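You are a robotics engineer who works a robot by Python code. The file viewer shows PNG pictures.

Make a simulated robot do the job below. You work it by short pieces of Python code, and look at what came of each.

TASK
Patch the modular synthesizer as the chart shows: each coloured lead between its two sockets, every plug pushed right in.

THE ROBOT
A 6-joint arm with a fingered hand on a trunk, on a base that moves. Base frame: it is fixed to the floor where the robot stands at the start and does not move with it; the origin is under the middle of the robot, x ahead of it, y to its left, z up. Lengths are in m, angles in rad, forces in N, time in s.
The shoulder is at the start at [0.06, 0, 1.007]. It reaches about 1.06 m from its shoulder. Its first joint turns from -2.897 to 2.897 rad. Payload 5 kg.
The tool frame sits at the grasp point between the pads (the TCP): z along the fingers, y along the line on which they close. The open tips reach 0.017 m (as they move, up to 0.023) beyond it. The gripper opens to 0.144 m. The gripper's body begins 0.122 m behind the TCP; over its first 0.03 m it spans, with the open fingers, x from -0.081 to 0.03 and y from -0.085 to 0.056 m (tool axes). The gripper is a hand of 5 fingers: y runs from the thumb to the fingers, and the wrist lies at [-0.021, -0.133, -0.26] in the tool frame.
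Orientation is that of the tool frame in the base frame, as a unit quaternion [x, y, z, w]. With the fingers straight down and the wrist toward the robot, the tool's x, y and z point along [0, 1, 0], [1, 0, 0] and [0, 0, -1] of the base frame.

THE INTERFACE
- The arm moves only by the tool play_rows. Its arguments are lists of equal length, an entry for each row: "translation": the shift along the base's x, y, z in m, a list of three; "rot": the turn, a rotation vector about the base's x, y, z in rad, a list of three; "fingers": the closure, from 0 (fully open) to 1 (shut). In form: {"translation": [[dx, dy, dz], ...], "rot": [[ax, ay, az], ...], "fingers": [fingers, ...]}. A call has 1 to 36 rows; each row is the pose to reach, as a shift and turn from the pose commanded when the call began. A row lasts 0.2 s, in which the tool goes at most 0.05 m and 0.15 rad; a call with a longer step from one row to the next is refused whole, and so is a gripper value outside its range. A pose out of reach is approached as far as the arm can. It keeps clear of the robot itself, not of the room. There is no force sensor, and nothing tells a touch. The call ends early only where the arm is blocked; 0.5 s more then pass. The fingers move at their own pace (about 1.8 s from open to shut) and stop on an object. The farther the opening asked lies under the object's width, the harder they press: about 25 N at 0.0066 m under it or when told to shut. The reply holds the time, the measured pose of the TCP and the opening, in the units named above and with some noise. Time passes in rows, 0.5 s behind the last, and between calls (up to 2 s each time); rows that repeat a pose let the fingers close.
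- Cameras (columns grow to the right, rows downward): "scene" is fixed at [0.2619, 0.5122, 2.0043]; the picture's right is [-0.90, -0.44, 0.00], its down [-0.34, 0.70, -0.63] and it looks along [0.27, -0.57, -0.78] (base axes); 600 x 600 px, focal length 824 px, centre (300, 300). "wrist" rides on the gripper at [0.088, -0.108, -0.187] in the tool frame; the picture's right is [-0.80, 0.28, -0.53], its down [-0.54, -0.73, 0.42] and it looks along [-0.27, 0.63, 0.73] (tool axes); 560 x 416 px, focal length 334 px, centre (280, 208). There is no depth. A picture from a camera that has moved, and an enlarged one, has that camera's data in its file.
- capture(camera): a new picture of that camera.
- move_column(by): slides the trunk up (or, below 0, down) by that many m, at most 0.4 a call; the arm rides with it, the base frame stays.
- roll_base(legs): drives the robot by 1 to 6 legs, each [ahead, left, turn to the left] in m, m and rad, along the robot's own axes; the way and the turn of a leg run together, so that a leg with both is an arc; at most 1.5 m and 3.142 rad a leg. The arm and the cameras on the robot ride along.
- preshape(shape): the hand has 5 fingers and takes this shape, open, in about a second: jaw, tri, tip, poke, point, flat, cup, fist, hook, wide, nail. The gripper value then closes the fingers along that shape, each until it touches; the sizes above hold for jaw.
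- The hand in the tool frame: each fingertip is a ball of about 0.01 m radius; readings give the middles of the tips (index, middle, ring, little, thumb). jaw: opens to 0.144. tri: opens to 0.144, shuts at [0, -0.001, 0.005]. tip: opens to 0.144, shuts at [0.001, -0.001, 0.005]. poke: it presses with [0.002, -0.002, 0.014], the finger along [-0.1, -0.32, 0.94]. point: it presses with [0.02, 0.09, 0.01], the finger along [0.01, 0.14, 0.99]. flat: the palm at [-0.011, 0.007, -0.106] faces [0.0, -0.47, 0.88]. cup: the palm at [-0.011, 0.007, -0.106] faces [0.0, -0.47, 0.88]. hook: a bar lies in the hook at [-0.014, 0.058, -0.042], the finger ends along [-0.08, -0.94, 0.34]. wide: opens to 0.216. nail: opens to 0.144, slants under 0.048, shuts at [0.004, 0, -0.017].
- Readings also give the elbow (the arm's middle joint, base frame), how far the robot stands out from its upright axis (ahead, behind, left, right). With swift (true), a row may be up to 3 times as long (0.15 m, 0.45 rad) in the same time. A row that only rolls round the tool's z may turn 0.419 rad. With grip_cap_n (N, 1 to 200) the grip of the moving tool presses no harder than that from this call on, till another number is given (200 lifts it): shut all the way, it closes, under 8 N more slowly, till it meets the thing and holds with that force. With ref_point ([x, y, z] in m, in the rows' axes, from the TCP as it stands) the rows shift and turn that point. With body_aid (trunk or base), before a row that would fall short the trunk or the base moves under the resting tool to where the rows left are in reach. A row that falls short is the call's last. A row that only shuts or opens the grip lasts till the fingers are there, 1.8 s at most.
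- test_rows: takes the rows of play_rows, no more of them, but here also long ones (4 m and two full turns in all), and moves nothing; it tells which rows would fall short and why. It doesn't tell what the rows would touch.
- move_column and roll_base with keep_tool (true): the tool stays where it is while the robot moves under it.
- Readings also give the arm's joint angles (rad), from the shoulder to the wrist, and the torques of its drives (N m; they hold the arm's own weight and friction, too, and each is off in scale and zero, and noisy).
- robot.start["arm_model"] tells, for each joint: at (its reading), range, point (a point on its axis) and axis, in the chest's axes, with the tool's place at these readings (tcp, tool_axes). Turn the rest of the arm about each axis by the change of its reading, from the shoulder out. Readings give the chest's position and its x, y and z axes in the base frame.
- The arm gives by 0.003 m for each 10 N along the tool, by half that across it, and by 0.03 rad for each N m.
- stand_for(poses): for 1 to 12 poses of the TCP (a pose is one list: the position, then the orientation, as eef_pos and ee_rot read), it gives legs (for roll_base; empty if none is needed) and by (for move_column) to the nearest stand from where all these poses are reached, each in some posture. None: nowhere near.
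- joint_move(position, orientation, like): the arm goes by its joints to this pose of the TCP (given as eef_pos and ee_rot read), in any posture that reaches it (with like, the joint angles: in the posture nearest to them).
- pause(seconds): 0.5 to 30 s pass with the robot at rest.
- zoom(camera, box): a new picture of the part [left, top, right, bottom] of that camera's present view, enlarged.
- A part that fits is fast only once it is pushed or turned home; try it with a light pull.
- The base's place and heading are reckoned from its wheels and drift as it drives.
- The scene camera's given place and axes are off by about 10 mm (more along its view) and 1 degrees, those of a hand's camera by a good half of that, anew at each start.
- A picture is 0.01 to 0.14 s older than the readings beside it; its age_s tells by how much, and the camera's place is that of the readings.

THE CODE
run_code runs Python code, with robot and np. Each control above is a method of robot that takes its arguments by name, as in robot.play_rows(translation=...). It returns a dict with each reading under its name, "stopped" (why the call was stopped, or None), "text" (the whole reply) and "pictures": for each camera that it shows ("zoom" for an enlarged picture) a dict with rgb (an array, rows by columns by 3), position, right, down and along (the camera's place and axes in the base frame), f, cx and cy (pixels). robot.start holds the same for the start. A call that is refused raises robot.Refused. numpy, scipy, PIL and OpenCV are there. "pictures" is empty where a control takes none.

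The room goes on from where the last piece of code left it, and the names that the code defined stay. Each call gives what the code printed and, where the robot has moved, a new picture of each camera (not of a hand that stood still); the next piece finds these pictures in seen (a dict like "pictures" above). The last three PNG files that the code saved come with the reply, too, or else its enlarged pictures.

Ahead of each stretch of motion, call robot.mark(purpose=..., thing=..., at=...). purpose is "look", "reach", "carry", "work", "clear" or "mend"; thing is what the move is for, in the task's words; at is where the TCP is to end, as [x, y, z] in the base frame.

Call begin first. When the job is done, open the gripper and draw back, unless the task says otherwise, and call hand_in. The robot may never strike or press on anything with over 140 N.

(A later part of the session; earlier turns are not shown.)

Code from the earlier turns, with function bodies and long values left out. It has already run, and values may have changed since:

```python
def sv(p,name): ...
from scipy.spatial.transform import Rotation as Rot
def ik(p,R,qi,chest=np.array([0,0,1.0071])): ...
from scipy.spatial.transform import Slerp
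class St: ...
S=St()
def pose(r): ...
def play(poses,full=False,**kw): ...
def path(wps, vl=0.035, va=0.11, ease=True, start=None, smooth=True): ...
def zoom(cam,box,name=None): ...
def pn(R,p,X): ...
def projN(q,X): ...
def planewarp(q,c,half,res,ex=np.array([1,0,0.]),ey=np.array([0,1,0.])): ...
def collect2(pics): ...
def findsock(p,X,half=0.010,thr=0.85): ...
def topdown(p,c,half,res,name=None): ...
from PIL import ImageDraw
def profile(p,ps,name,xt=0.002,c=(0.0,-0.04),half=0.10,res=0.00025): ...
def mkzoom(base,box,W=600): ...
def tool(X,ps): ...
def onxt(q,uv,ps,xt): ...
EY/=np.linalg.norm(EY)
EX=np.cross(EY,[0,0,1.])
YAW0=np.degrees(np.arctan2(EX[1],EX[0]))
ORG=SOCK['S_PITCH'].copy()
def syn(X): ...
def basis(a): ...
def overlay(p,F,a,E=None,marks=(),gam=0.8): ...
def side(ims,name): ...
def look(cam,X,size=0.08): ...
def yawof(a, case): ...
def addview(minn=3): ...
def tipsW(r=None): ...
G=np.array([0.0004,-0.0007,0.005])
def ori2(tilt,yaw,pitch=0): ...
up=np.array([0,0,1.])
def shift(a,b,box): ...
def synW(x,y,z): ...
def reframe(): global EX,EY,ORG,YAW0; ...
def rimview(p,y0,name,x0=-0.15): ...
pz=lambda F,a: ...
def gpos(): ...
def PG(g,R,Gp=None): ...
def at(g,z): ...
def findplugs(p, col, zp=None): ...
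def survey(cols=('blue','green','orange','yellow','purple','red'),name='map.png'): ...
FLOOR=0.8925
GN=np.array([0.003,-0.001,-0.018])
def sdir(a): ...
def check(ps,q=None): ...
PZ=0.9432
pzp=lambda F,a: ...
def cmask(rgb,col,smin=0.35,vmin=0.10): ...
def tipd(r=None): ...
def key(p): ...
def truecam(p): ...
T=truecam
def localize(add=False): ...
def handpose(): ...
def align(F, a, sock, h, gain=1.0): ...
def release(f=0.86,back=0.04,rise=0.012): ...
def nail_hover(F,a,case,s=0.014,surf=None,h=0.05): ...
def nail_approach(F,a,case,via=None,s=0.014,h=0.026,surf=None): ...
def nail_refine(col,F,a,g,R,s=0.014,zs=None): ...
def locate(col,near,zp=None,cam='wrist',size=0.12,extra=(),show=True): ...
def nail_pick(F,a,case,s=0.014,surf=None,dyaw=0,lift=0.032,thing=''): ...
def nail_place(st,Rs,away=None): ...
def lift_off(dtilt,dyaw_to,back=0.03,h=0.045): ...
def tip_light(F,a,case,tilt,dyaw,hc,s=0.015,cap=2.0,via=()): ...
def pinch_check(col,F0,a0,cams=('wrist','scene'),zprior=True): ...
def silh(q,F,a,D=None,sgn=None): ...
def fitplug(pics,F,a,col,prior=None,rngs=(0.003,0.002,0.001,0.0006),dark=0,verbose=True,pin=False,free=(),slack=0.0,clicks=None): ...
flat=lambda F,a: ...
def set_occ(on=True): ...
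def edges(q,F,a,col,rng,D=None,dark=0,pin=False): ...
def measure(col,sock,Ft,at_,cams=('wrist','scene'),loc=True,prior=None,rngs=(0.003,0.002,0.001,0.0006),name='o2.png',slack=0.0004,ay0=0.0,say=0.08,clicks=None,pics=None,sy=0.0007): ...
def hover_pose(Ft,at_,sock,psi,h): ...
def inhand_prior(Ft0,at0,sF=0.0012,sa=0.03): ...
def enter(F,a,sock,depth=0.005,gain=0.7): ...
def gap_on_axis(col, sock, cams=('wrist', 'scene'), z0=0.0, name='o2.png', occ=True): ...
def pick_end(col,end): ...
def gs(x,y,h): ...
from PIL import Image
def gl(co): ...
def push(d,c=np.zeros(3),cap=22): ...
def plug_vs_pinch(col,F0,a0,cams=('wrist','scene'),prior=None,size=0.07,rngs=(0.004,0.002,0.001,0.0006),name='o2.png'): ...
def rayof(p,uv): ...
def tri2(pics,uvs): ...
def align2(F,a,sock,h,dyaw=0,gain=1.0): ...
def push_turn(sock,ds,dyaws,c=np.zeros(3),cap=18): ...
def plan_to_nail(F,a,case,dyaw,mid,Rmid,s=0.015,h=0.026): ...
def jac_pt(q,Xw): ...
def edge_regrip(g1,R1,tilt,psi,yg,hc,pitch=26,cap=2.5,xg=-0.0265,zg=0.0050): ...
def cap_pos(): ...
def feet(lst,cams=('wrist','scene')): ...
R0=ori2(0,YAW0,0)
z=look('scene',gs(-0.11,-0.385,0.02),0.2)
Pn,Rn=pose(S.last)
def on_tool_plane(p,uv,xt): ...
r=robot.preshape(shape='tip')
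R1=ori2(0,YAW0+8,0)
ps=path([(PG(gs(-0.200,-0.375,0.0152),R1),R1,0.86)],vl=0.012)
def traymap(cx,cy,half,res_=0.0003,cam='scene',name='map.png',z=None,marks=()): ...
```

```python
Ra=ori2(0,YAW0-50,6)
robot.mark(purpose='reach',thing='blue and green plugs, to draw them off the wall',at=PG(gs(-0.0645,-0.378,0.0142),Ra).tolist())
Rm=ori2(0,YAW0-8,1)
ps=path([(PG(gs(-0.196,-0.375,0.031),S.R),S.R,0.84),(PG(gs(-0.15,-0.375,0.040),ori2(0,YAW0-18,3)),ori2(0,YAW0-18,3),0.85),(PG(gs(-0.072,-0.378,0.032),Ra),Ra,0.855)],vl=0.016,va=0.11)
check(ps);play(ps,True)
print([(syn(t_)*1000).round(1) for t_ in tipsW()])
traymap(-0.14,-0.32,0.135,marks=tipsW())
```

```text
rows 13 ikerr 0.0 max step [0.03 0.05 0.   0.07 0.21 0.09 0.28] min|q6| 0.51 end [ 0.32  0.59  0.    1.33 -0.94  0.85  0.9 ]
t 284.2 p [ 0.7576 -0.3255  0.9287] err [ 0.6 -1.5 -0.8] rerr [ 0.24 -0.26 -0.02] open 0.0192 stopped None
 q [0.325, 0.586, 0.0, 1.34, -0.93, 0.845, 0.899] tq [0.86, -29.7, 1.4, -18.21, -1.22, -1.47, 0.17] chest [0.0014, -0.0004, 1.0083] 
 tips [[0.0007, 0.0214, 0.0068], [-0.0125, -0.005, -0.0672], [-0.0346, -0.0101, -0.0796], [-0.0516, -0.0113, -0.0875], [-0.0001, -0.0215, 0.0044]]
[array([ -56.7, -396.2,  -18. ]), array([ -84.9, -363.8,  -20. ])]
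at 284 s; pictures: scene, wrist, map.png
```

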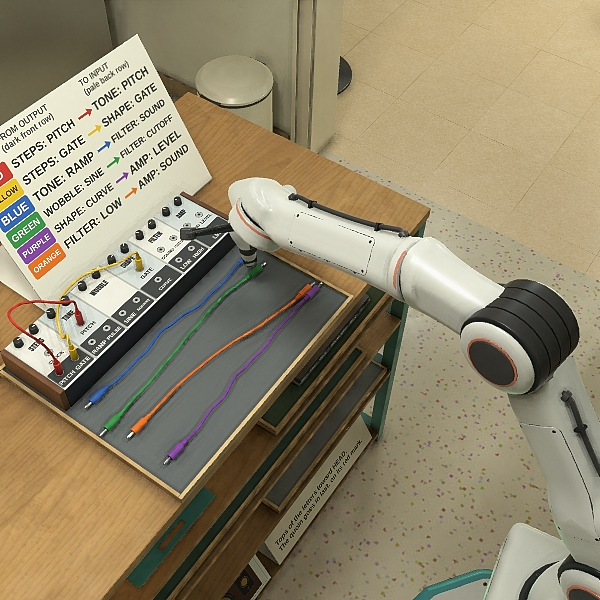

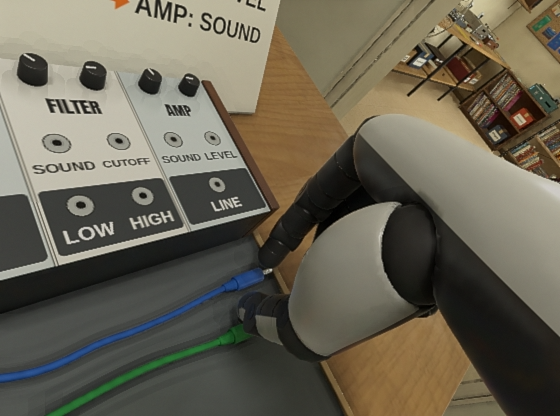

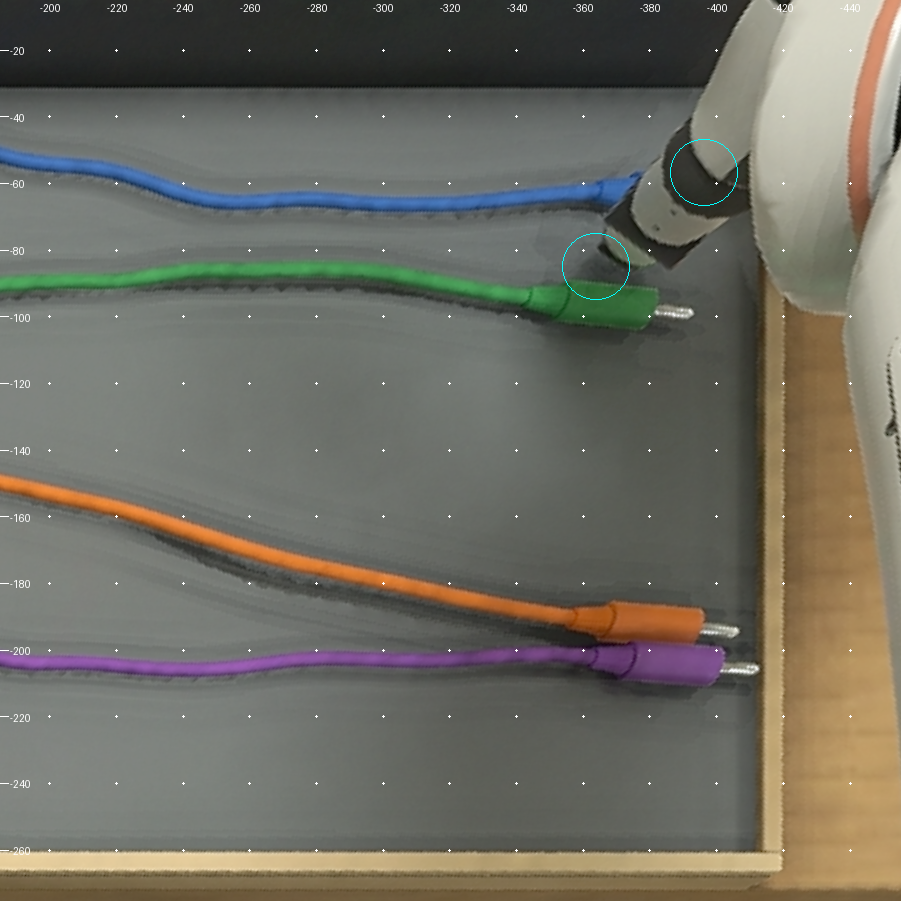

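```python
robot.mark(purpose='work',thing='draw the blue and green plugs off the wall',at=PG(gs(-0.119,-0.372,0.014),ori2(0,YAW0-28,0)).tolist())
ps=path([(PG(gs(-0.0665,-0.3765,0.024),Ra),Ra,0.855),(PG(gs(-0.0655,-0.3760,0.0148),Ra),Ra,0.855)],vl=0.007)
play(ps,True);print([(syn(t_)*1000).round(1) for t_ in tipsW()])
if abs(pose(S.last)[0][2]-S.p[2])<0.002:
    Rb=ori2(0,YAW0-42,2);Rc=ori2(0,YAW0-28,0)
    ps=path([(PG(gs(-0.088,-0.374,0.0138),Rb),Rb,0.85),(PG(gs(-0.1185,-0.370,0.0135),Rc),Rc,0.815)],vl=0.010,va=0.08);check(ps)
    play(ps,True);print([(syn(t_)*1000).round(1) for t_ in tipsW()])
    for col,xy in (('blue',(-0.108,-0.383)),('green',(-0.150,-0.36))):
        try: locate(col,gs(*xy,0),size=0.07,show=False)
        except Exception as ex: print(col,ex)
```

```text
t 285.7 p [ 0.7646 -0.3226  0.9136] err [0.9 0.4 1.3] rerr [ 0.17 -0.04 -0.03] open 0.0192 stopped None
 q [0.319, 0.616, 0.0, 1.335, -0.948, 0.827, 0.935] tq [1.54, -28.79, 1.58, -17.52, -1.08, -1.17, 0.1] chest [0.0014, -0.0004, 1.0083] 
 tips [[0.0007, 0.0214, 0.0068], [-0.0125, -0.005, -0.0672], [-0.0346, -0.0101, -0.0796], [-0.0516, -0.0113, -0.0875], [-0.0001, -0.0215, 0.0044]]
[array([ -50.2, -392.3,  -33.1]), array([ -78.4, -359.9,  -35.1])]
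rows 8 ikerr 0.0 max step [0.02 0.03 0.   0.04 0.1  0.05 0.13] min|q6| 0.61 end [ 0.44  0.48  0.    1.51 -0.39  0.61  0.21]
t 287.7 p [ 0.7147 -0.3108  0.9149] err [ 1.9 -1.1  3.9] rerr [-0.77 -0.26  0.26] open 0.0292 stopped None
 q [0.433, 0.473, 0.0, 1.517, -0.408, 0.6, 0.223] tq [1.47, -23.31, 1.39, -14.07, -0.26, -0.43, 0.05] chest [0.0012, -0.0005, 1.0083] 
 tips [[0.0001, 0.0246, 0.0061], [-0.0125, -0.005, -0.0672], [-0.0346, -0.0101, -0.0796], [-0.0516, -0.0113, -0.0875], [0.0, -0.0259, 0.0041]]
[array([ -94.1, -382.9,  -33. ]), array([-138.9, -359.5,  -31.6])]
blue centre [-101.6 -379.6  -44.4] dir [-102.3   -0.1] n 44
green centre [-149.9 -354.5  -44.4] dir [-112.9    0.1] n 33
at 288 s; pictures: scene, wrist, 1203_zoom.png, 1205_zoom.png, 1207_zoom.png
```

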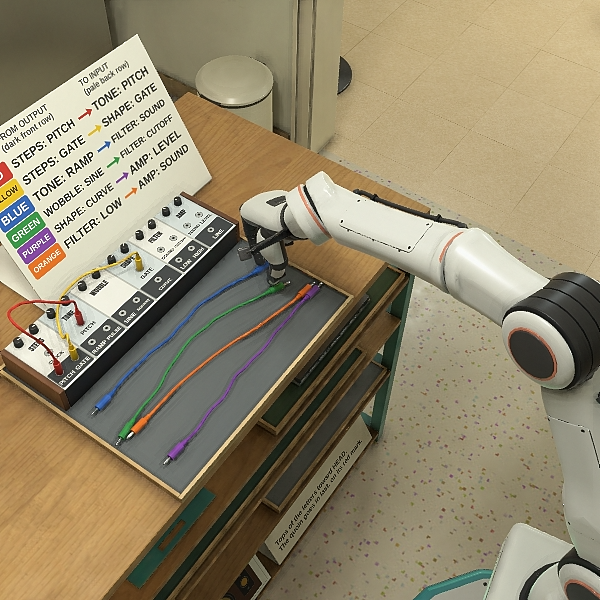

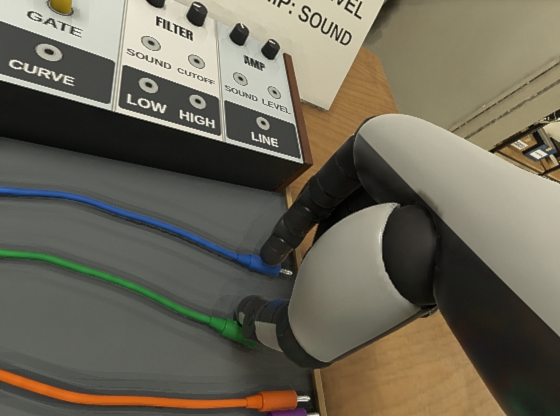

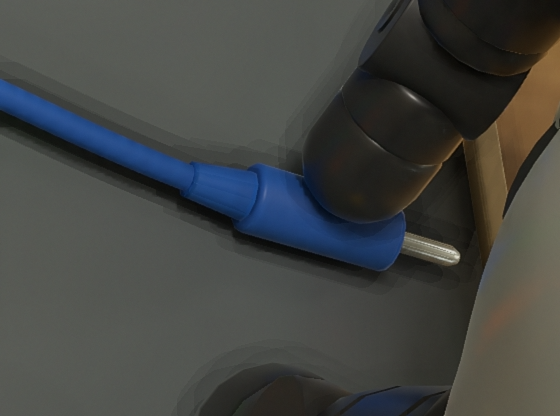

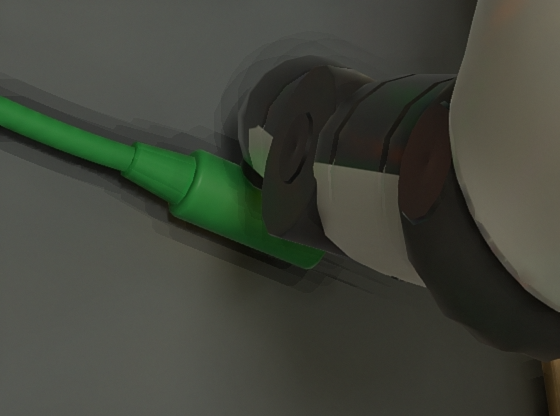

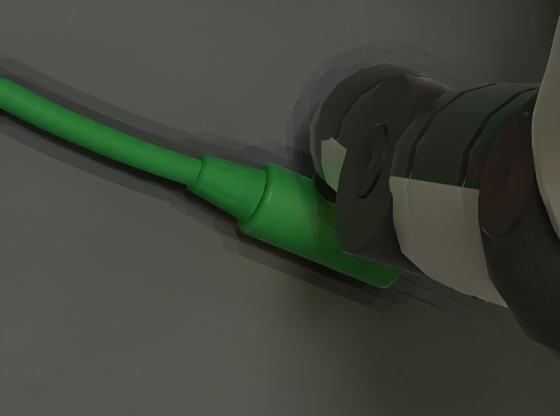

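```python
robot.mark(purpose='reach',thing='blue lead, right plug',at=PG(gs(-0.1016,-0.379,0.0105),Rc,GN).tolist())
play(path([(PG(gs(-0.114,-0.372,0.022),Rc),Rc,0.8),(PG(gs(-0.112,-0.374,0.036),Rc),Rc,0.7)],vl=0.012))
r=robot.preshape(shape='nail');S.f=0.0;S.last=r
Fb,ab=locate('blue',gs(-0.1016,-0.3796,0),size=0.09,show=False)
Fg,ag=locate('green',gs(-0.150,-0.3545,0),size=0.09,show=False)
print('rel yaw',yawof(ab,'A')-YAW0)
```

```text
t 289.6 p [ 0.7195 -0.3132  0.9344] err [0.9 1.4 0.9] rerr [-0.31  0.1   0.1 ] open 0.0439 stopped None
blue centre [-108.2 -376.9  -44.4] dir [-110.1    0. ] n 56
green centre [-150.9 -354.4  -44.4] dir [-113.7    0. ] n 51
rel yaw -20.069525414639823
at 290 s; pictures: scene, wrist, 1214_zoom.png, 1216_zoom.png, 1218_zoom.png
```

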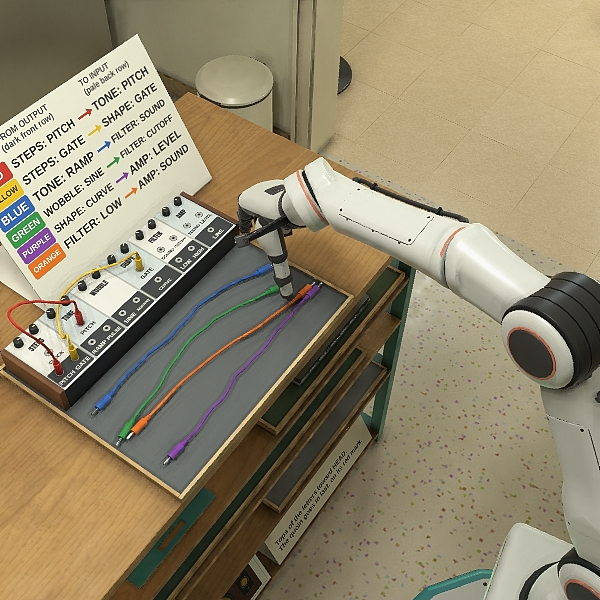

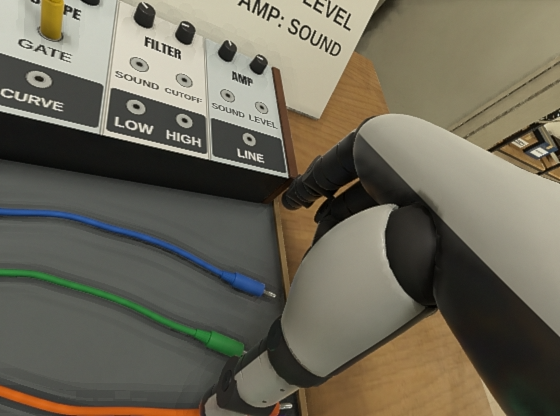

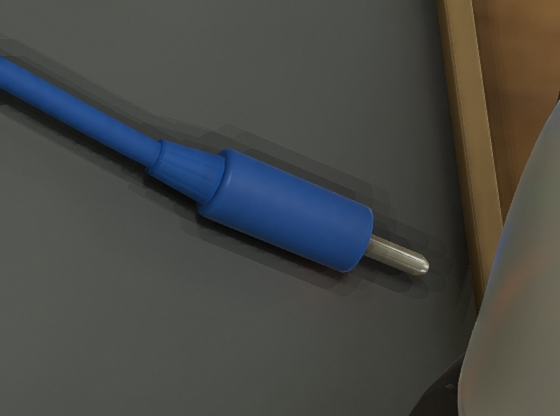

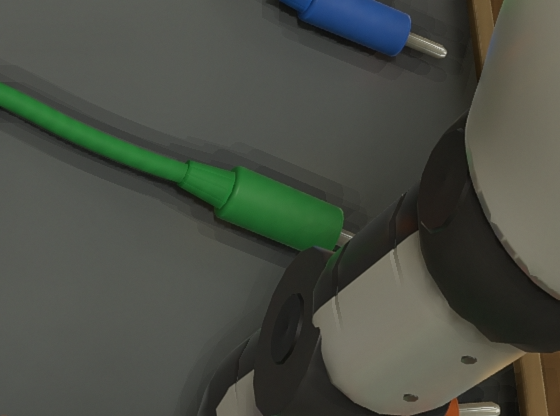

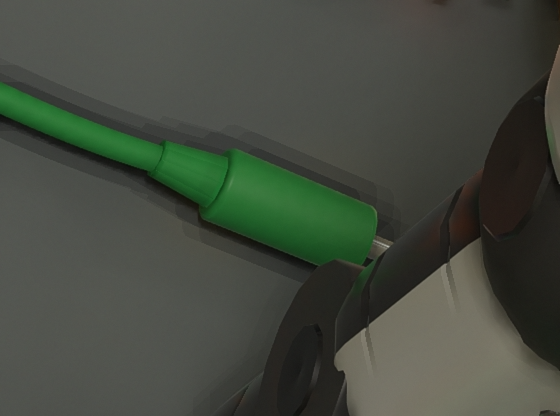

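```python
def nail_pick2(F,a,case,s=0.014,dyaw=0,f0=0.885,shift=0.0,lift=0.032,thing='',pitch=2,surf=None,hover=True):
    a=np.array([a[0],a[1],0]);a/=np.linalg.norm(a);surf=FLOOR if surf is None else surf
    R=ori2(0,yawof(a,case)+dyaw,pitch);yv=R[:,1]*np.array([1,1,0])
    Pd=PG(at(F-a*s+yv*shift,surf+0.0105),R,GN)
    ps=path([(Pd+up*0.013,R,f0)],vl=0.008,va=0.12) if hover else []
    ps+=[(Pd+up*0.006,R,f0),(Pd+up*0.0015,R,f0),(Pd,R,f0),(Pd,R,f0)]
    check(ps);play(ps);print([(syn(t_)*1000).round(1) for t_ in tipsW()])
    wa=zoom('wrist',[235,225,325,315])
    play([(Pd,R,1.0)],grip_cap_n=5)
    robot.mark(purpose='carry',thing=thing,at=(Pd+up*lift).tolist())
    play([(Pd+up*0.008*i,R,1.0) for i in range(1,int(round(lift/0.008))+1)],True)
    wc=zoom('wrist',[235,225,325,315]);print('tips',tipd())
    side([overlay(i,None,None,gam=0.6) for i in (wa,wc)],'o.png')
    return tipd()>0.022
Rn_=ori2(0,YAW0-24,2)
Ph=PG(at(Fb-ab*0.014,FLOOR+0.046),Rn_,GN)
ps=[(S.p+(Ph-S.p)*min(1,(i+1)/8),Slerp([0,1],Rot.from_matrix([S.R,Rn_]))(min(1,(i+1)/8)).as_matrix(),min(0.885,0.125*(i+1))) for i in range(8)]
ps+=[(Ph-up*0.008,Rn_,0.885),(Ph-up*0.016,Rn_,0.885)]
play(ps,True);print(tipd())
if tipd()<0.046:
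    ok=nail_pick2(Fb,ab,'A',dyaw=-4,shift=0.0015,thing='blue lead, right plug')
```

```text
t 293.0 p [ 0.7217 -0.3201  0.9035] err [-0.2 -0.2 -1. ] rerr [-0.08 -0.25  0.  ] open 0.0202 stopped None
 q [0.459, 0.492, 0.0, 1.522, -0.283, 0.518, 0.087] tq [1.23, -28.3, 1.71, -18.23, -0.22, -2.37, 0.21] chest [0.0013, -0.0005, 1.0083] 
 tips [[0.0047, 0.0199, -0.0148], [-0.0118, -0.0063, -0.0671], [-0.0346, -0.0101, -0.0796], [-0.0516, -0.0113, -0.0875], [0.003, -0.0216, -0.0173]]
0.04160997476567368
rows 7 ikerr 0.0 max step [0.   0.01 0.   0.01 0.   0.02 0.01] min|q6| 0.49 end [ 0.46  0.52  0.    1.52 -0.29  0.49  0.11]
t 294.6 p [ 0.7235 -0.3207  0.8899] err [ 0.3 -0.   4.9] rerr [ 0.22 -0.09  0.07] open 0.0162 stopped None
[array([ -87.4, -384.1,  -34.9]), array([-122.6, -369.6,  -34.9])]
t 295.9 p [ 0.7249 -0.3202  0.8887] err [1.7 0.5 3.7] rerr [ 0.22 -0.09  0.07] open 0.0045 stopped None
t 297.1 p [ 0.7245 -0.32    0.9167] err [ 1.3  0.7 -0.3] rerr [ 0.02 -0.2  -0.08] open 0.0036 stopped None
 q [0.459, 0.487, 0.0, 1.499, -0.284, 0.553, 0.072] tq [1.07, -28.08, 1.54, -18.64, -0.29, -2.21, 0.17] chest [0.0012, -0.0005, 1.0082] 
 tips [[0.0042, 0.0105, -0.0164], [-0.0119, -0.0039, -0.0812], [-0.035, -0.007, -0.0897], [-0.0516, -0.009, -0.0982], [0.0029, -0.0138, -0.0178]]
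tips 0.02437498717948381
at 297 s; pictures: scene, wrist, o.png
```

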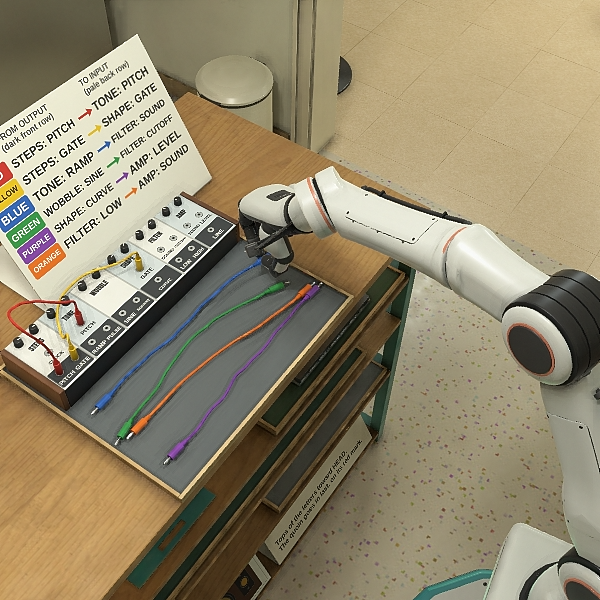

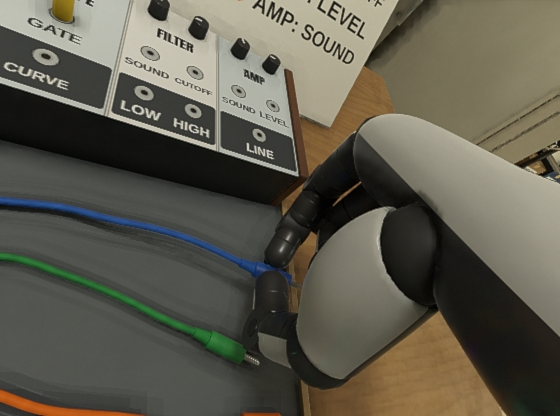

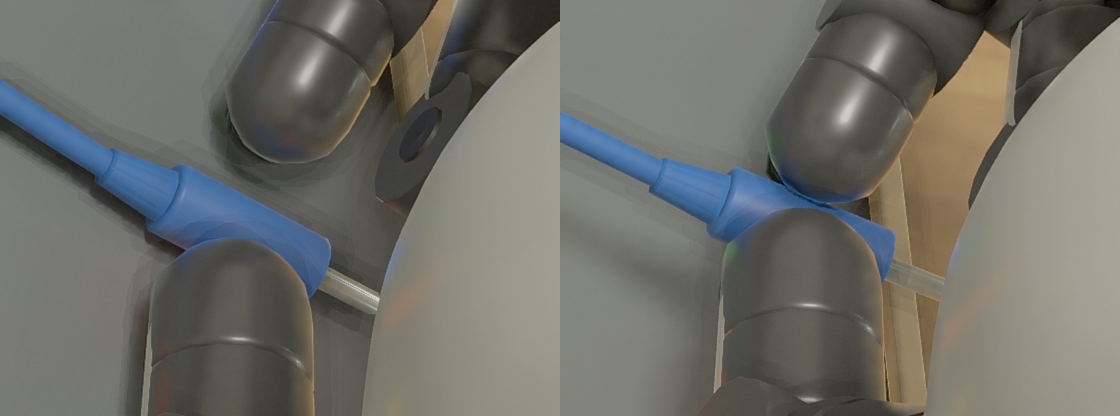

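```python
PL=survey(cols=('blue','green','orange'))
Rl=ori2(40,YAW0-5,0)
wp=[(PG(gs(-0.108,-0.335,0.15),ori2(14,YAW0-16,0),GN),ori2(14,YAW0-16,0),1.0),(PG(gs(-0.105,-0.22,0.31),ori2(32,YAW0-8,0),GN),ori2(32,YAW0-8,0),1.0),(PG(gs(-0.115,-0.135,0.395),Rl,GN),Rl,1.0),(PG(gs(-0.17,-0.125,0.41),Rl,GN),Rl,1.0)]
ps=path(wp,vl=0.026,va=0.1);check(ps)
robot.mark(purpose='carry',thing='blue lead: lift it clear of the other leads',at=wp[-1][0].tolist())
play(ps,True);print(tipd())
```

```text
blue centre [ -89.8 -382. ] dir 94.0 n 22
blue centre [-65.1 -15.2] dir 90.9 n 56
green centre [-295.8   41.3] dir 84.5 n 15
green centre [-148.4 -355.9] dir -113.5 n 56
green centre [-125.6    3.2] dir 100.9 n 56
orange centre [-290.9  -90.9] dir -59.7 n 13
orange centre [-192.6 -378.8] dir -96.1 n 42
orange centre [-138.5  -14.9] dir 88.4 n 56
rows 21 ikerr 0.001 max step [0.04 0.16 0.   0.25 0.09 0.12 0.14] min|q6| 0.55 end [-0.19  0.44  0.    0.74 -1.36  1.8  -0.52]
t 302.5 p [ 0.6967 -0.0725  1.2896] err [ 1.8  0.3 -1. ] rerr [0.12 0.06 0.02] open 0.0034 stopped None
 q [-0.188, 0.44, 0.0, 0.737, -1.361, 1.805, -0.52] tq [1.09, -25.5, 1.32, -15.71, -1.67, -2.5, 0.35] chest [0.0022, 0.0002, 1.0073] 
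 tips [[0.0042, 0.0105, -0.0164], [-0.0119, -0.0039, -0.0812], [-0.035, -0.007, -0.0897], [-0.0516, -0.009, -0.0982], [0.0029, -0.0138, -0.0178]]
0.02437498717948381
at 303 s; pictures: scene, wrist, map.png
```

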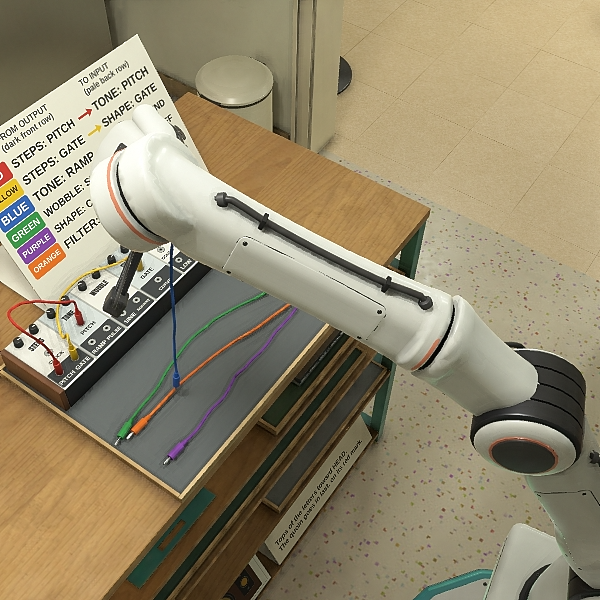

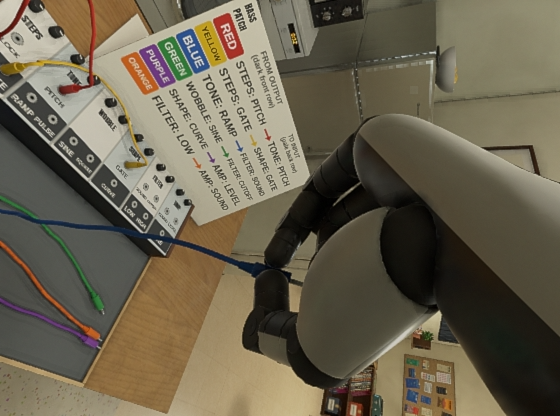

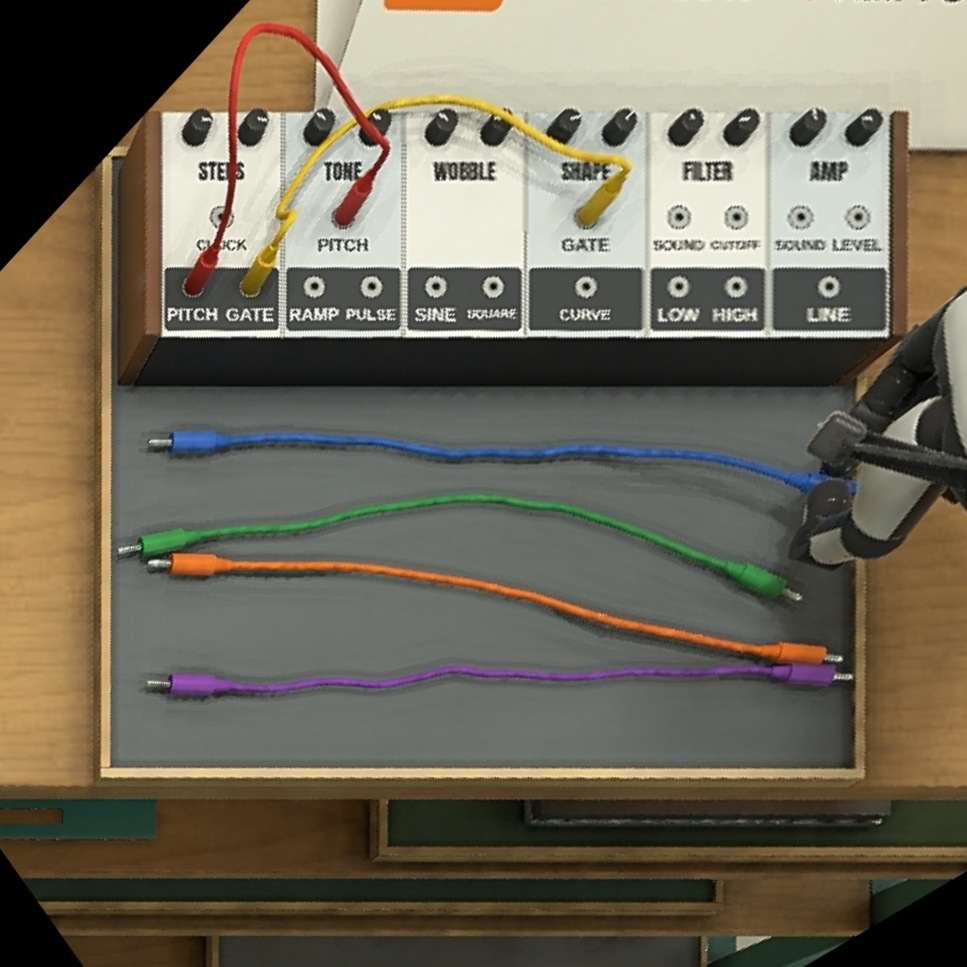

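```python
z1=zoom('scene',[126,330,226,430]);z2=zoom('scene',[126,330,226,430])
side([overlay(i,None,None) for i in (z1,z2)],'a.png')
m=cmask(z2['rgb'],'blue');ij=np.argwhere(m);lo=ij[ij[:,0]>ij[:,0].max()-45].mean(0);print(lo)
o_,d_=rayof(z2,(lo[1],lo[0]))
for h in (0.02,0.03,0.04,0.05,0.06):
    Xh=o_+d_*(FLOOR+h-o_[2])/d_[2];print(h,(syn(Xh)*1000).round(0))
print('pinch',syn(S.p+S.R@GN))
```

```text
[341.2665 356.6145]
0.02 [-157. -103.  -30.]
0.03 [-162.  -99.  -20.]
0.04 [-167.  -94.  -10.]
0.05 [-172.  -90.    0.]
0.06 [-176.  -86.   10.]
pinch [-0.17   -0.125   0.3604]
at 305 s; pictures: a.png
```

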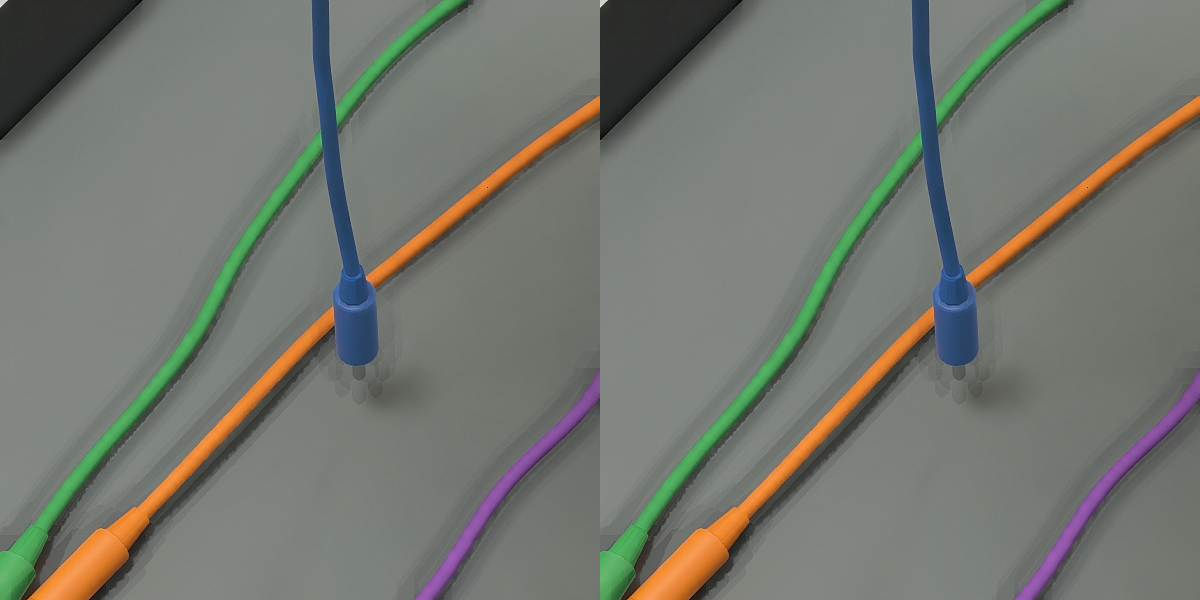

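```python
st=at(synW(0.002,-0.345,0),PZ);Rs=ori2(4,YAW0+14,0)
robot.mark(purpose='carry',thing='blue lead, right plug: to the panel for a pin-down grip',at=PG(st+up*0.0122,Rs,GN).tolist())
def W_(x,y,h,tl,ps_,f=1.0,Gp=GN,pit=0):
    R_=ori2(tl,YAW0+ps_,pit);return (PG(gs(x,y,h),R_,Gp),R_,f)
ps=path([W_(-0.187,-0.122,0.404,40,-5)],vl=0.006)
ps+=path([W_(-0.186,-0.20,0.348,36,-3),W_(-0.155,-0.305,0.235,24,2),W_(-0.07,-0.348,0.125,10,9),(PG(st+up*0.028,Rs,GN),Rs,1.0)],vl=0.028,start=ps[-1])
check(ps);play(ps,True);print(tipd())
PL=survey(cols=('blue',))
```

```text
rows 26 ikerr 0.0 max step [0.06 0.11 0.   0.15 0.11 0.1  0.08] min|q6| 0.86 end [ 0.46  0.95  0.    0.64  0.02  1.16 -1.01]
t 310.6 p [ 0.8349 -0.3095  0.9531] err [-1.8 -3.6 -0.4] rerr [-0.07  0.2   0.11] open 0.0034 stopped None
 q [0.468, 0.937, 0.0, 0.656, 0.021, 1.154, -1.014] tq [0.95, -35.1, 1.39, -19.02, 0.73, -1.38, 0.26] chest [0.0027, -0.0023, 1.0072] 
 tips [[0.0042, 0.0105, -0.0164], [-0.0119, -0.0039, -0.0812], [-0.035, -0.007, -0.0897], [-0.0516, -0.009, -0.0982], [0.0029, -0.0138, -0.0178]]
0.02437498717948381
blue centre [-187.6 -117.4] dir 71.3 n 56
blue centre [  35.6 -381.4] dir -59.1 n 21
at 311 s; pictures: scene, wrist, map.png
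```

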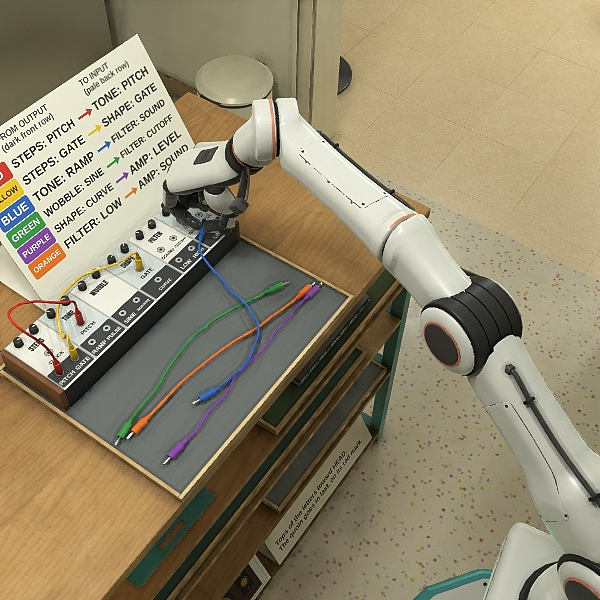

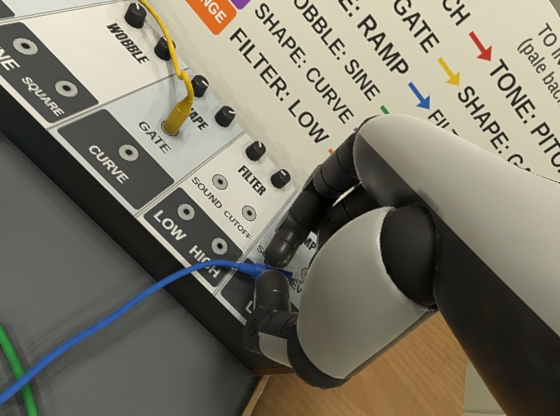

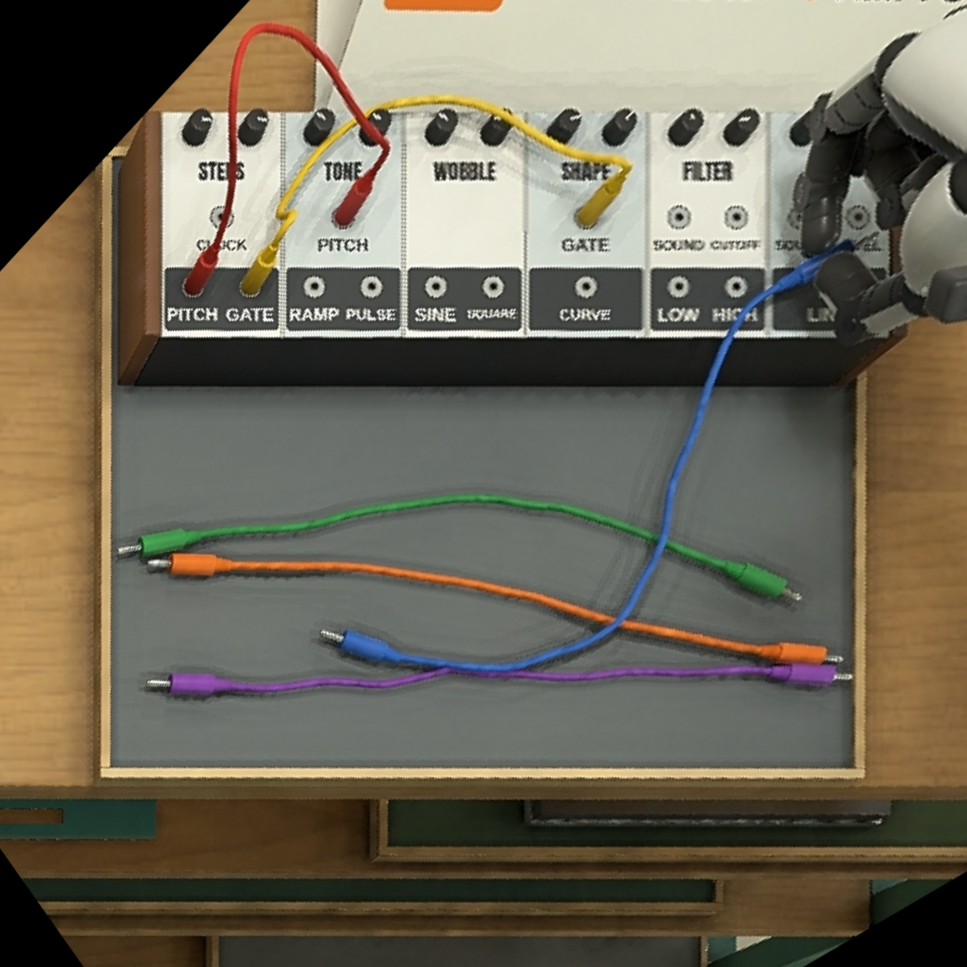

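```python
st=at(synW(0.003,-0.366,0),PZ);Rs=ori2(4,YAW0+12,0)
ps=path([(PG(st+up*0.022+EY*0.002,Rs,GN),Rs,1.0),(PG(st+up*0.0124,Rs,GN),Rs,1.0)],vl=0.008);ps+=[(ps[-1][0],Rs,0.85)]
check(ps);play(ps,True)
Fb,ab=locate('blue',st,zp=ORG[2]+0.0058,size=0.08)
print('rel yaw A',yawof(ab,'A')-YAW0,[(syn(t_)*1000).round(1) for t_ in tipsW()])
```

```text
rows 7 ikerr 0.0 max step [0.01 0.02 0.   0.02 0.01 0.01 0.01] min|q6| 1.13 end [ 0.49  0.97  0.    0.63  0.02  1.13 -0.99]
t 314.4 p [ 0.8342 -0.3273  0.9386] err [-0.3 -0.4  0.7] rerr [-0.13 -0.12  0.01] open 0.0227 stopped None
 q [0.487, 0.96, 0.0, 0.656, 0.033, 1.117, -0.991] tq [0.56, -36.5, 1.52, -18.54, 0.76, -1.4, 0.26] chest [0.0028, -0.0024, 1.0072] 
 tips [[0.0031, 0.0222, -0.0157], [-0.0124, -0.0057, -0.0668], [-0.036, -0.0098, -0.0783], [-0.0523, -0.0125, -0.0879], [0.003, -0.0218, -0.0185]]
blue centre [   6.6 -373.7    5.7] dir [-31.7   0.2] n 44
rel yaw A 58.27200646653884 [array([  25.4, -361.7,   12. ]), array([ -17.6, -370.7,   14.7])]
at 315 s; pictures: scene, wrist, o.png
```

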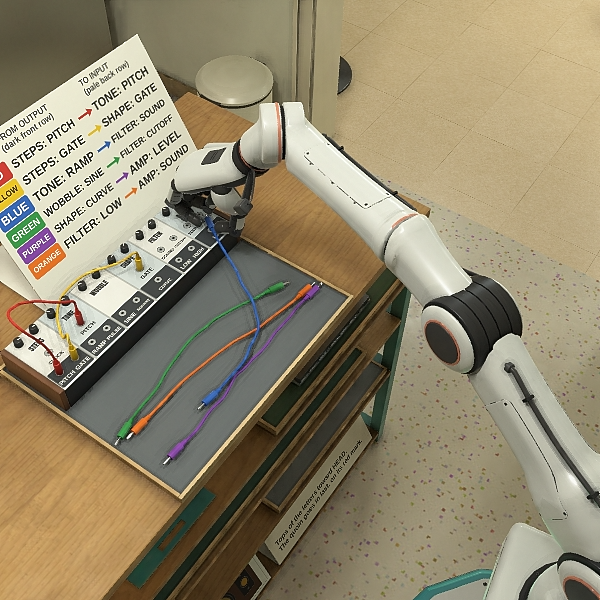

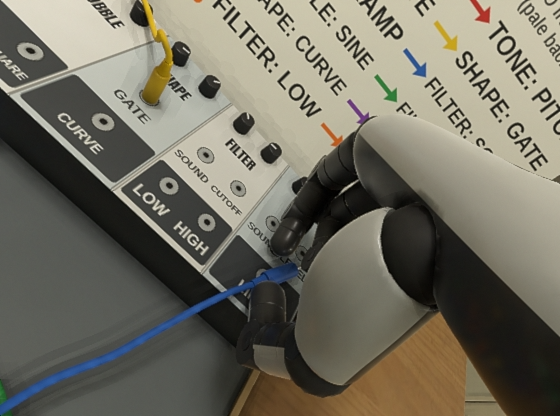

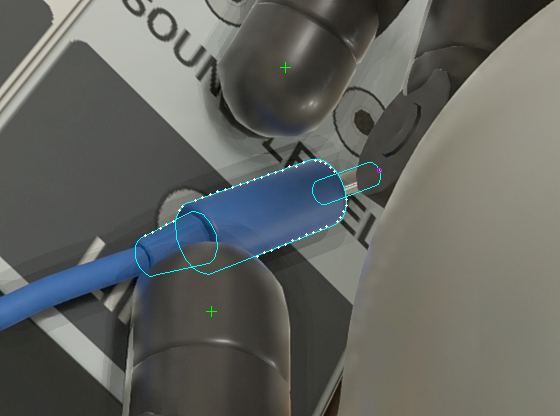

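```python
lift_off(14,YAW0+24)
r=robot.preshape(shape='tip');S.f=0.0;S.last=r
Fb,ab=locate('blue',Fb-ab*0.013,zp=ORG[2]+0.0058,size=0.1)
print('rel yaw A',yawof(ab,'A')-YAW0)
q=np.array(S.last['joint angles'])
for tl in (20,30,40,56,65):
    print(tl,[round(ik(PG(at(Fb,PZ+0.011),ori2(tl,YAW0+ps_,2)),ori2(tl,YAW0+ps_,2),q)[0][5],2) for ps_ in (10,20,30,40,50,60,70)])
```

```text
rows 6 ikerr 0.0 max step [0.   0.07 0.   0.1  0.03 0.05 0.09] min|q6| 1.03 end [ 0.48  0.76  0.    0.9   0.09  1.03 -1.26]
t 316.3 p [ 0.8052 -0.3228  0.9818] err [ 0.4 -0.3 -1.1] rerr [-0.09 -0.08 -0.16] open 0.0247 stopped None
blue centre [   5.7 -372.6    5.6] dir [-31.4   0.1] n 56
rel yaw A 58.59049349288907
20 [np.float64(0.8), np.float64(0.84), np.float64(0.95), np.float64(1.12), np.float64(1.38), np.float64(1.58), np.float64(1.68)]
30 [np.float64(0.64), np.float64(0.59), np.float64(0.64), np.float64(0.77), np.float64(0.96), np.float64(1.19), np.float64(1.48)]
40 [np.float64(0.55), np.float64(0.39), np.float64(0.35), np.float64(0.47), np.float64(0.67), np.float64(0.89), np.float64(1.14)]
56 [np.float64(0.62), np.float64(0.37), np.float64(0.14), np.float64(-0.15), np.float64(0.39), np.float64(0.64), np.float64(0.89)]
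65 [np.float64(0.73), np.float64(0.53), np.float64(-0.36), np.float64(-0.33), np.float64(0.32), np.float64(0.56), np.float64(0.81)]
at 320 s; pictures: scene, wrist, o.png
```

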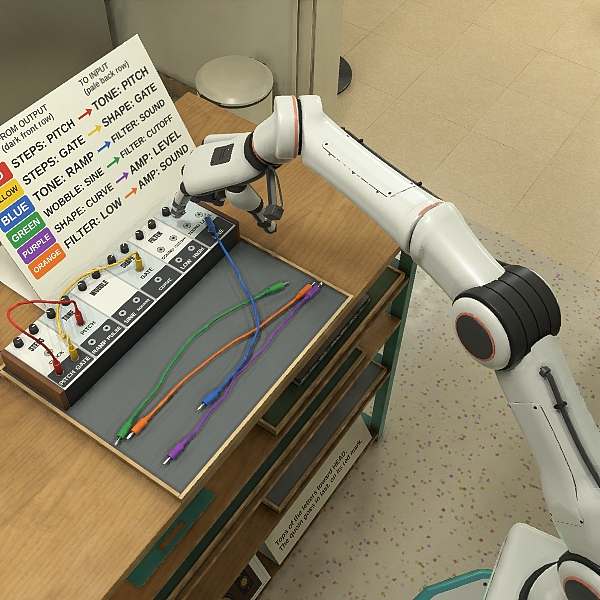

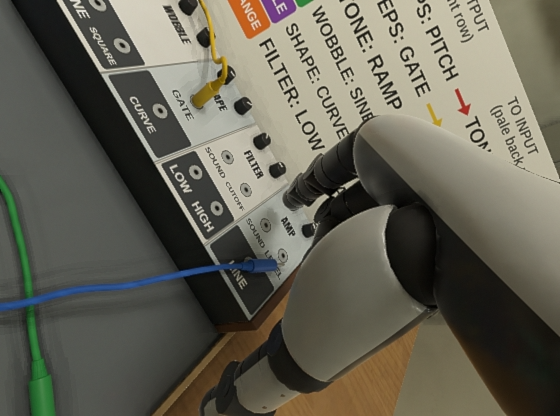

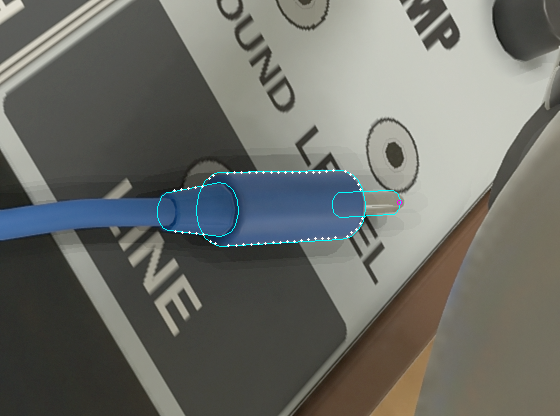

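```python
g,R=tip_light(Fb,ab,'A',35,-10,0.0115,s=0.016)
F2,a2=locate('blue',g,zp=ORG[2]+0.0058,size=0.07)
print([(syn(t)*1000).round(1) for t in tipsW()],(syn(F2-a2*0.016)*1000).round(1),(syn(g)*1000).round(1),tipd())
```

```text
rows 9 ikerr 0.0 max step [0.01 0.02 0.   0.04 0.08 0.05 0.15] min|q6| 0.77 end [ 0.5   0.68  0.    1.14  0.55  0.77 -2.05]
t 323.1 p [ 0.8313 -0.3256  0.9728] err [-0.1 -0.2 -0.2] rerr [-0.04  0.15  0.13] open 0.0283 stopped None
 q [0.501, 0.672, 0.0, 1.154, 0.552, 0.77, -2.058] tq [1.33, -32.31, 1.54, -19.13, 1.0, -0.6, 0.37] chest [0.0026, -0.0022, 1.0072] 
 tips [[0.0018, 0.0197, 0.0046], [-0.0121, -0.0063, -0.0682], [-0.0358, -0.0104, -0.0789], [-0.0513, -0.0127, -0.0876], [0.0008, -0.027, 0.0043]]
blue centre [   9.  -374.8    5.4] dir [-30.3   0.3] n 54
[array([  15.5, -355. ,   26.5]), array([ -14.8, -390.5,   25.8])] [   6.4 -373.3    5.4] [   3.1 -371.1   12.6] 0.04671166877772619
at 323 s; pictures: scene, wrist, o.png
```

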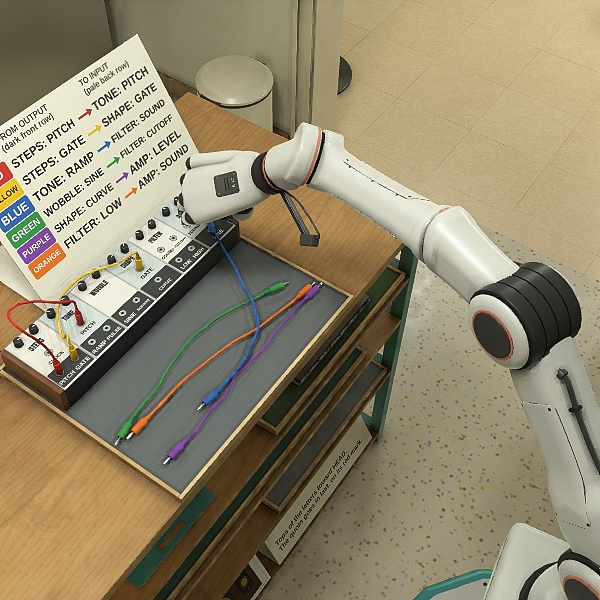

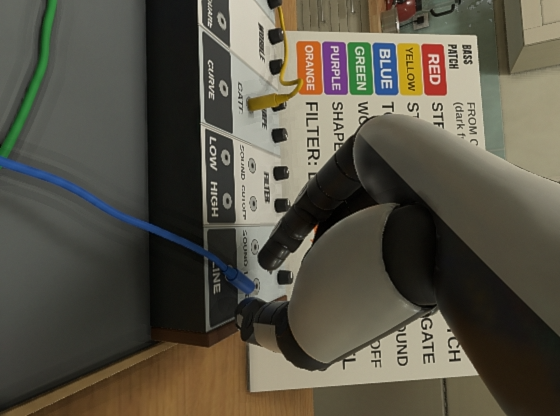

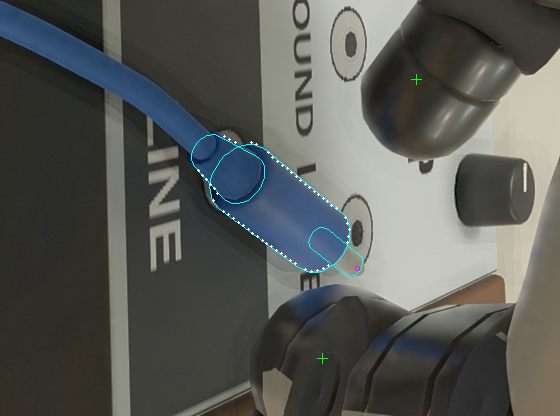

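```python
def pinch_path(wps,vl,va,start=None,Gp=None):
    # waypoints (g,R,f) of the pinch point
    Gp=G if Gp is None else Gp
    s0=start if start is not None else (S.p,S.R,S.f)
    ps=path(wps,vl,va,start=(s0[0]+s0[1]@Gp,s0[1],s0[2]))
    return [(g_-R_@Gp,R_,f_) for g_,R_,f_ in ps]
def edge_regrip(g1,R1,tilt,psi,yg,hc,pitch=26,cap=2.5,xg=-0.0265,zg=0.0050,via=(),f0=0.86):
    ps=path([(PG(g1+up*0.006,R1),R1,f0),(PG(g1,R1),R1,f0)],vl=0.007)
    ps+=[(PG(g1,R1),R1,0.98)]
    play(ps,grip_cap_n=cap)
    wa=zoom('wrist',[225,235,305,325]);print('light',tipd())
    R2=ori2(tilt,YAW0+psi,3);g2=at(synW(xg+0.0015,yg,0),PZ+hc)
    R3=ori2(tilt,YAW0+psi,pitch);g3=at(synW(xg,yg,0),PZ+zg)
    robot.mark(purpose='work',thing='slide the plug to the panel edge for a centred grip',at=PG(g3,R3).tolist())
    ps=pinch_path([(at(synW(x,y,0),PZ+hc),ori2(tl,YAW0+p_,2),0.98) for x,y,tl,p_ in via]+[(g2,R2,0.98)],0.008,0.10)
    ps2=[(p,R,0.95) for p,R,f in pinch_path([(g3,R3,0.95)],0.02,0.10,start=ps[-1])]
    check(ps+ps2);play(ps)
    wb=zoom('wrist',[225,235,305,325]);print('at edge',tipd())
    if tipd()<0.0215:
        side([overlay(i,None,None,gam=0.7) for i in (wa,wb)],'o.png');return g3,R3
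    play(ps2,True)
    wc=zoom('wrist',[225,235,305,325])
    side([overlay(i,None,None,None,[(tipsW()[0]+tipsW()[1])/2] if i is wc else [],gam=0.7).crop((60,0,460,416)) for i in (wa,wb,wc)],'o.png')
    print('tips',[(syn(t)*1000).round(1) for t in tipsW()],'cam h over tray',round((cap_pos()[2]-FLOOR)*1000))
    return g3,R3
g3,R3=edge_regrip(g+at(ab,0)*0.0015,R,56,11,-0.362,0.0113,via=[(-0.006,-0.367,38,22)])
```

```text
t 325.5 p [ 0.8326 -0.326   0.9603] err [0.1 0.4 1.3] rerr [-0.04  0.15  0.13] open 0.0018 stopped None
light 0.02513861571367843
rows 18 ikerr 0.0 max step [0.04 0.02 0.   0.05 0.45 0.11 0.45] min|q6| 0.33 end [ 0.21  0.57  0.    1.73 -2.61  0.84  1.53]
t 328.3 p [ 0.8069 -0.3103  0.9575] err [ 0.4  0.4 -0.2] rerr [ 0.16 -0.3  -0.05] open 0.0043 stopped None
at edge 0.024317277808175813
t 330.5 p [ 0.8028 -0.3096  0.9509] err [-0.9  1.  -0.4] rerr [-0.19  0.06  0.13] open 0.0092 stopped None
 q [0.209, 0.565, 0.0, 1.738, -2.616, 0.85, 1.531] tq [0.88, -26.81, 1.48, -16.01, -0.66, 2.55, 0.35] chest [0.0025, -0.0018, 1.0072] 
 tips [[0.0009, 0.0151, 0.006], [-0.0123, -0.005, -0.0708], [-0.035, -0.0105, -0.0826], [-0.0519, -0.0108, -0.0906], [-0.0006, -0.0135, 0.004]]
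tips [array([ -13.1, -358.9,   11.7]), array([ -39.5, -363.3,    1.3])] cam h over tray 39
at 330 s; pictures: scene, wrist, o.png
```

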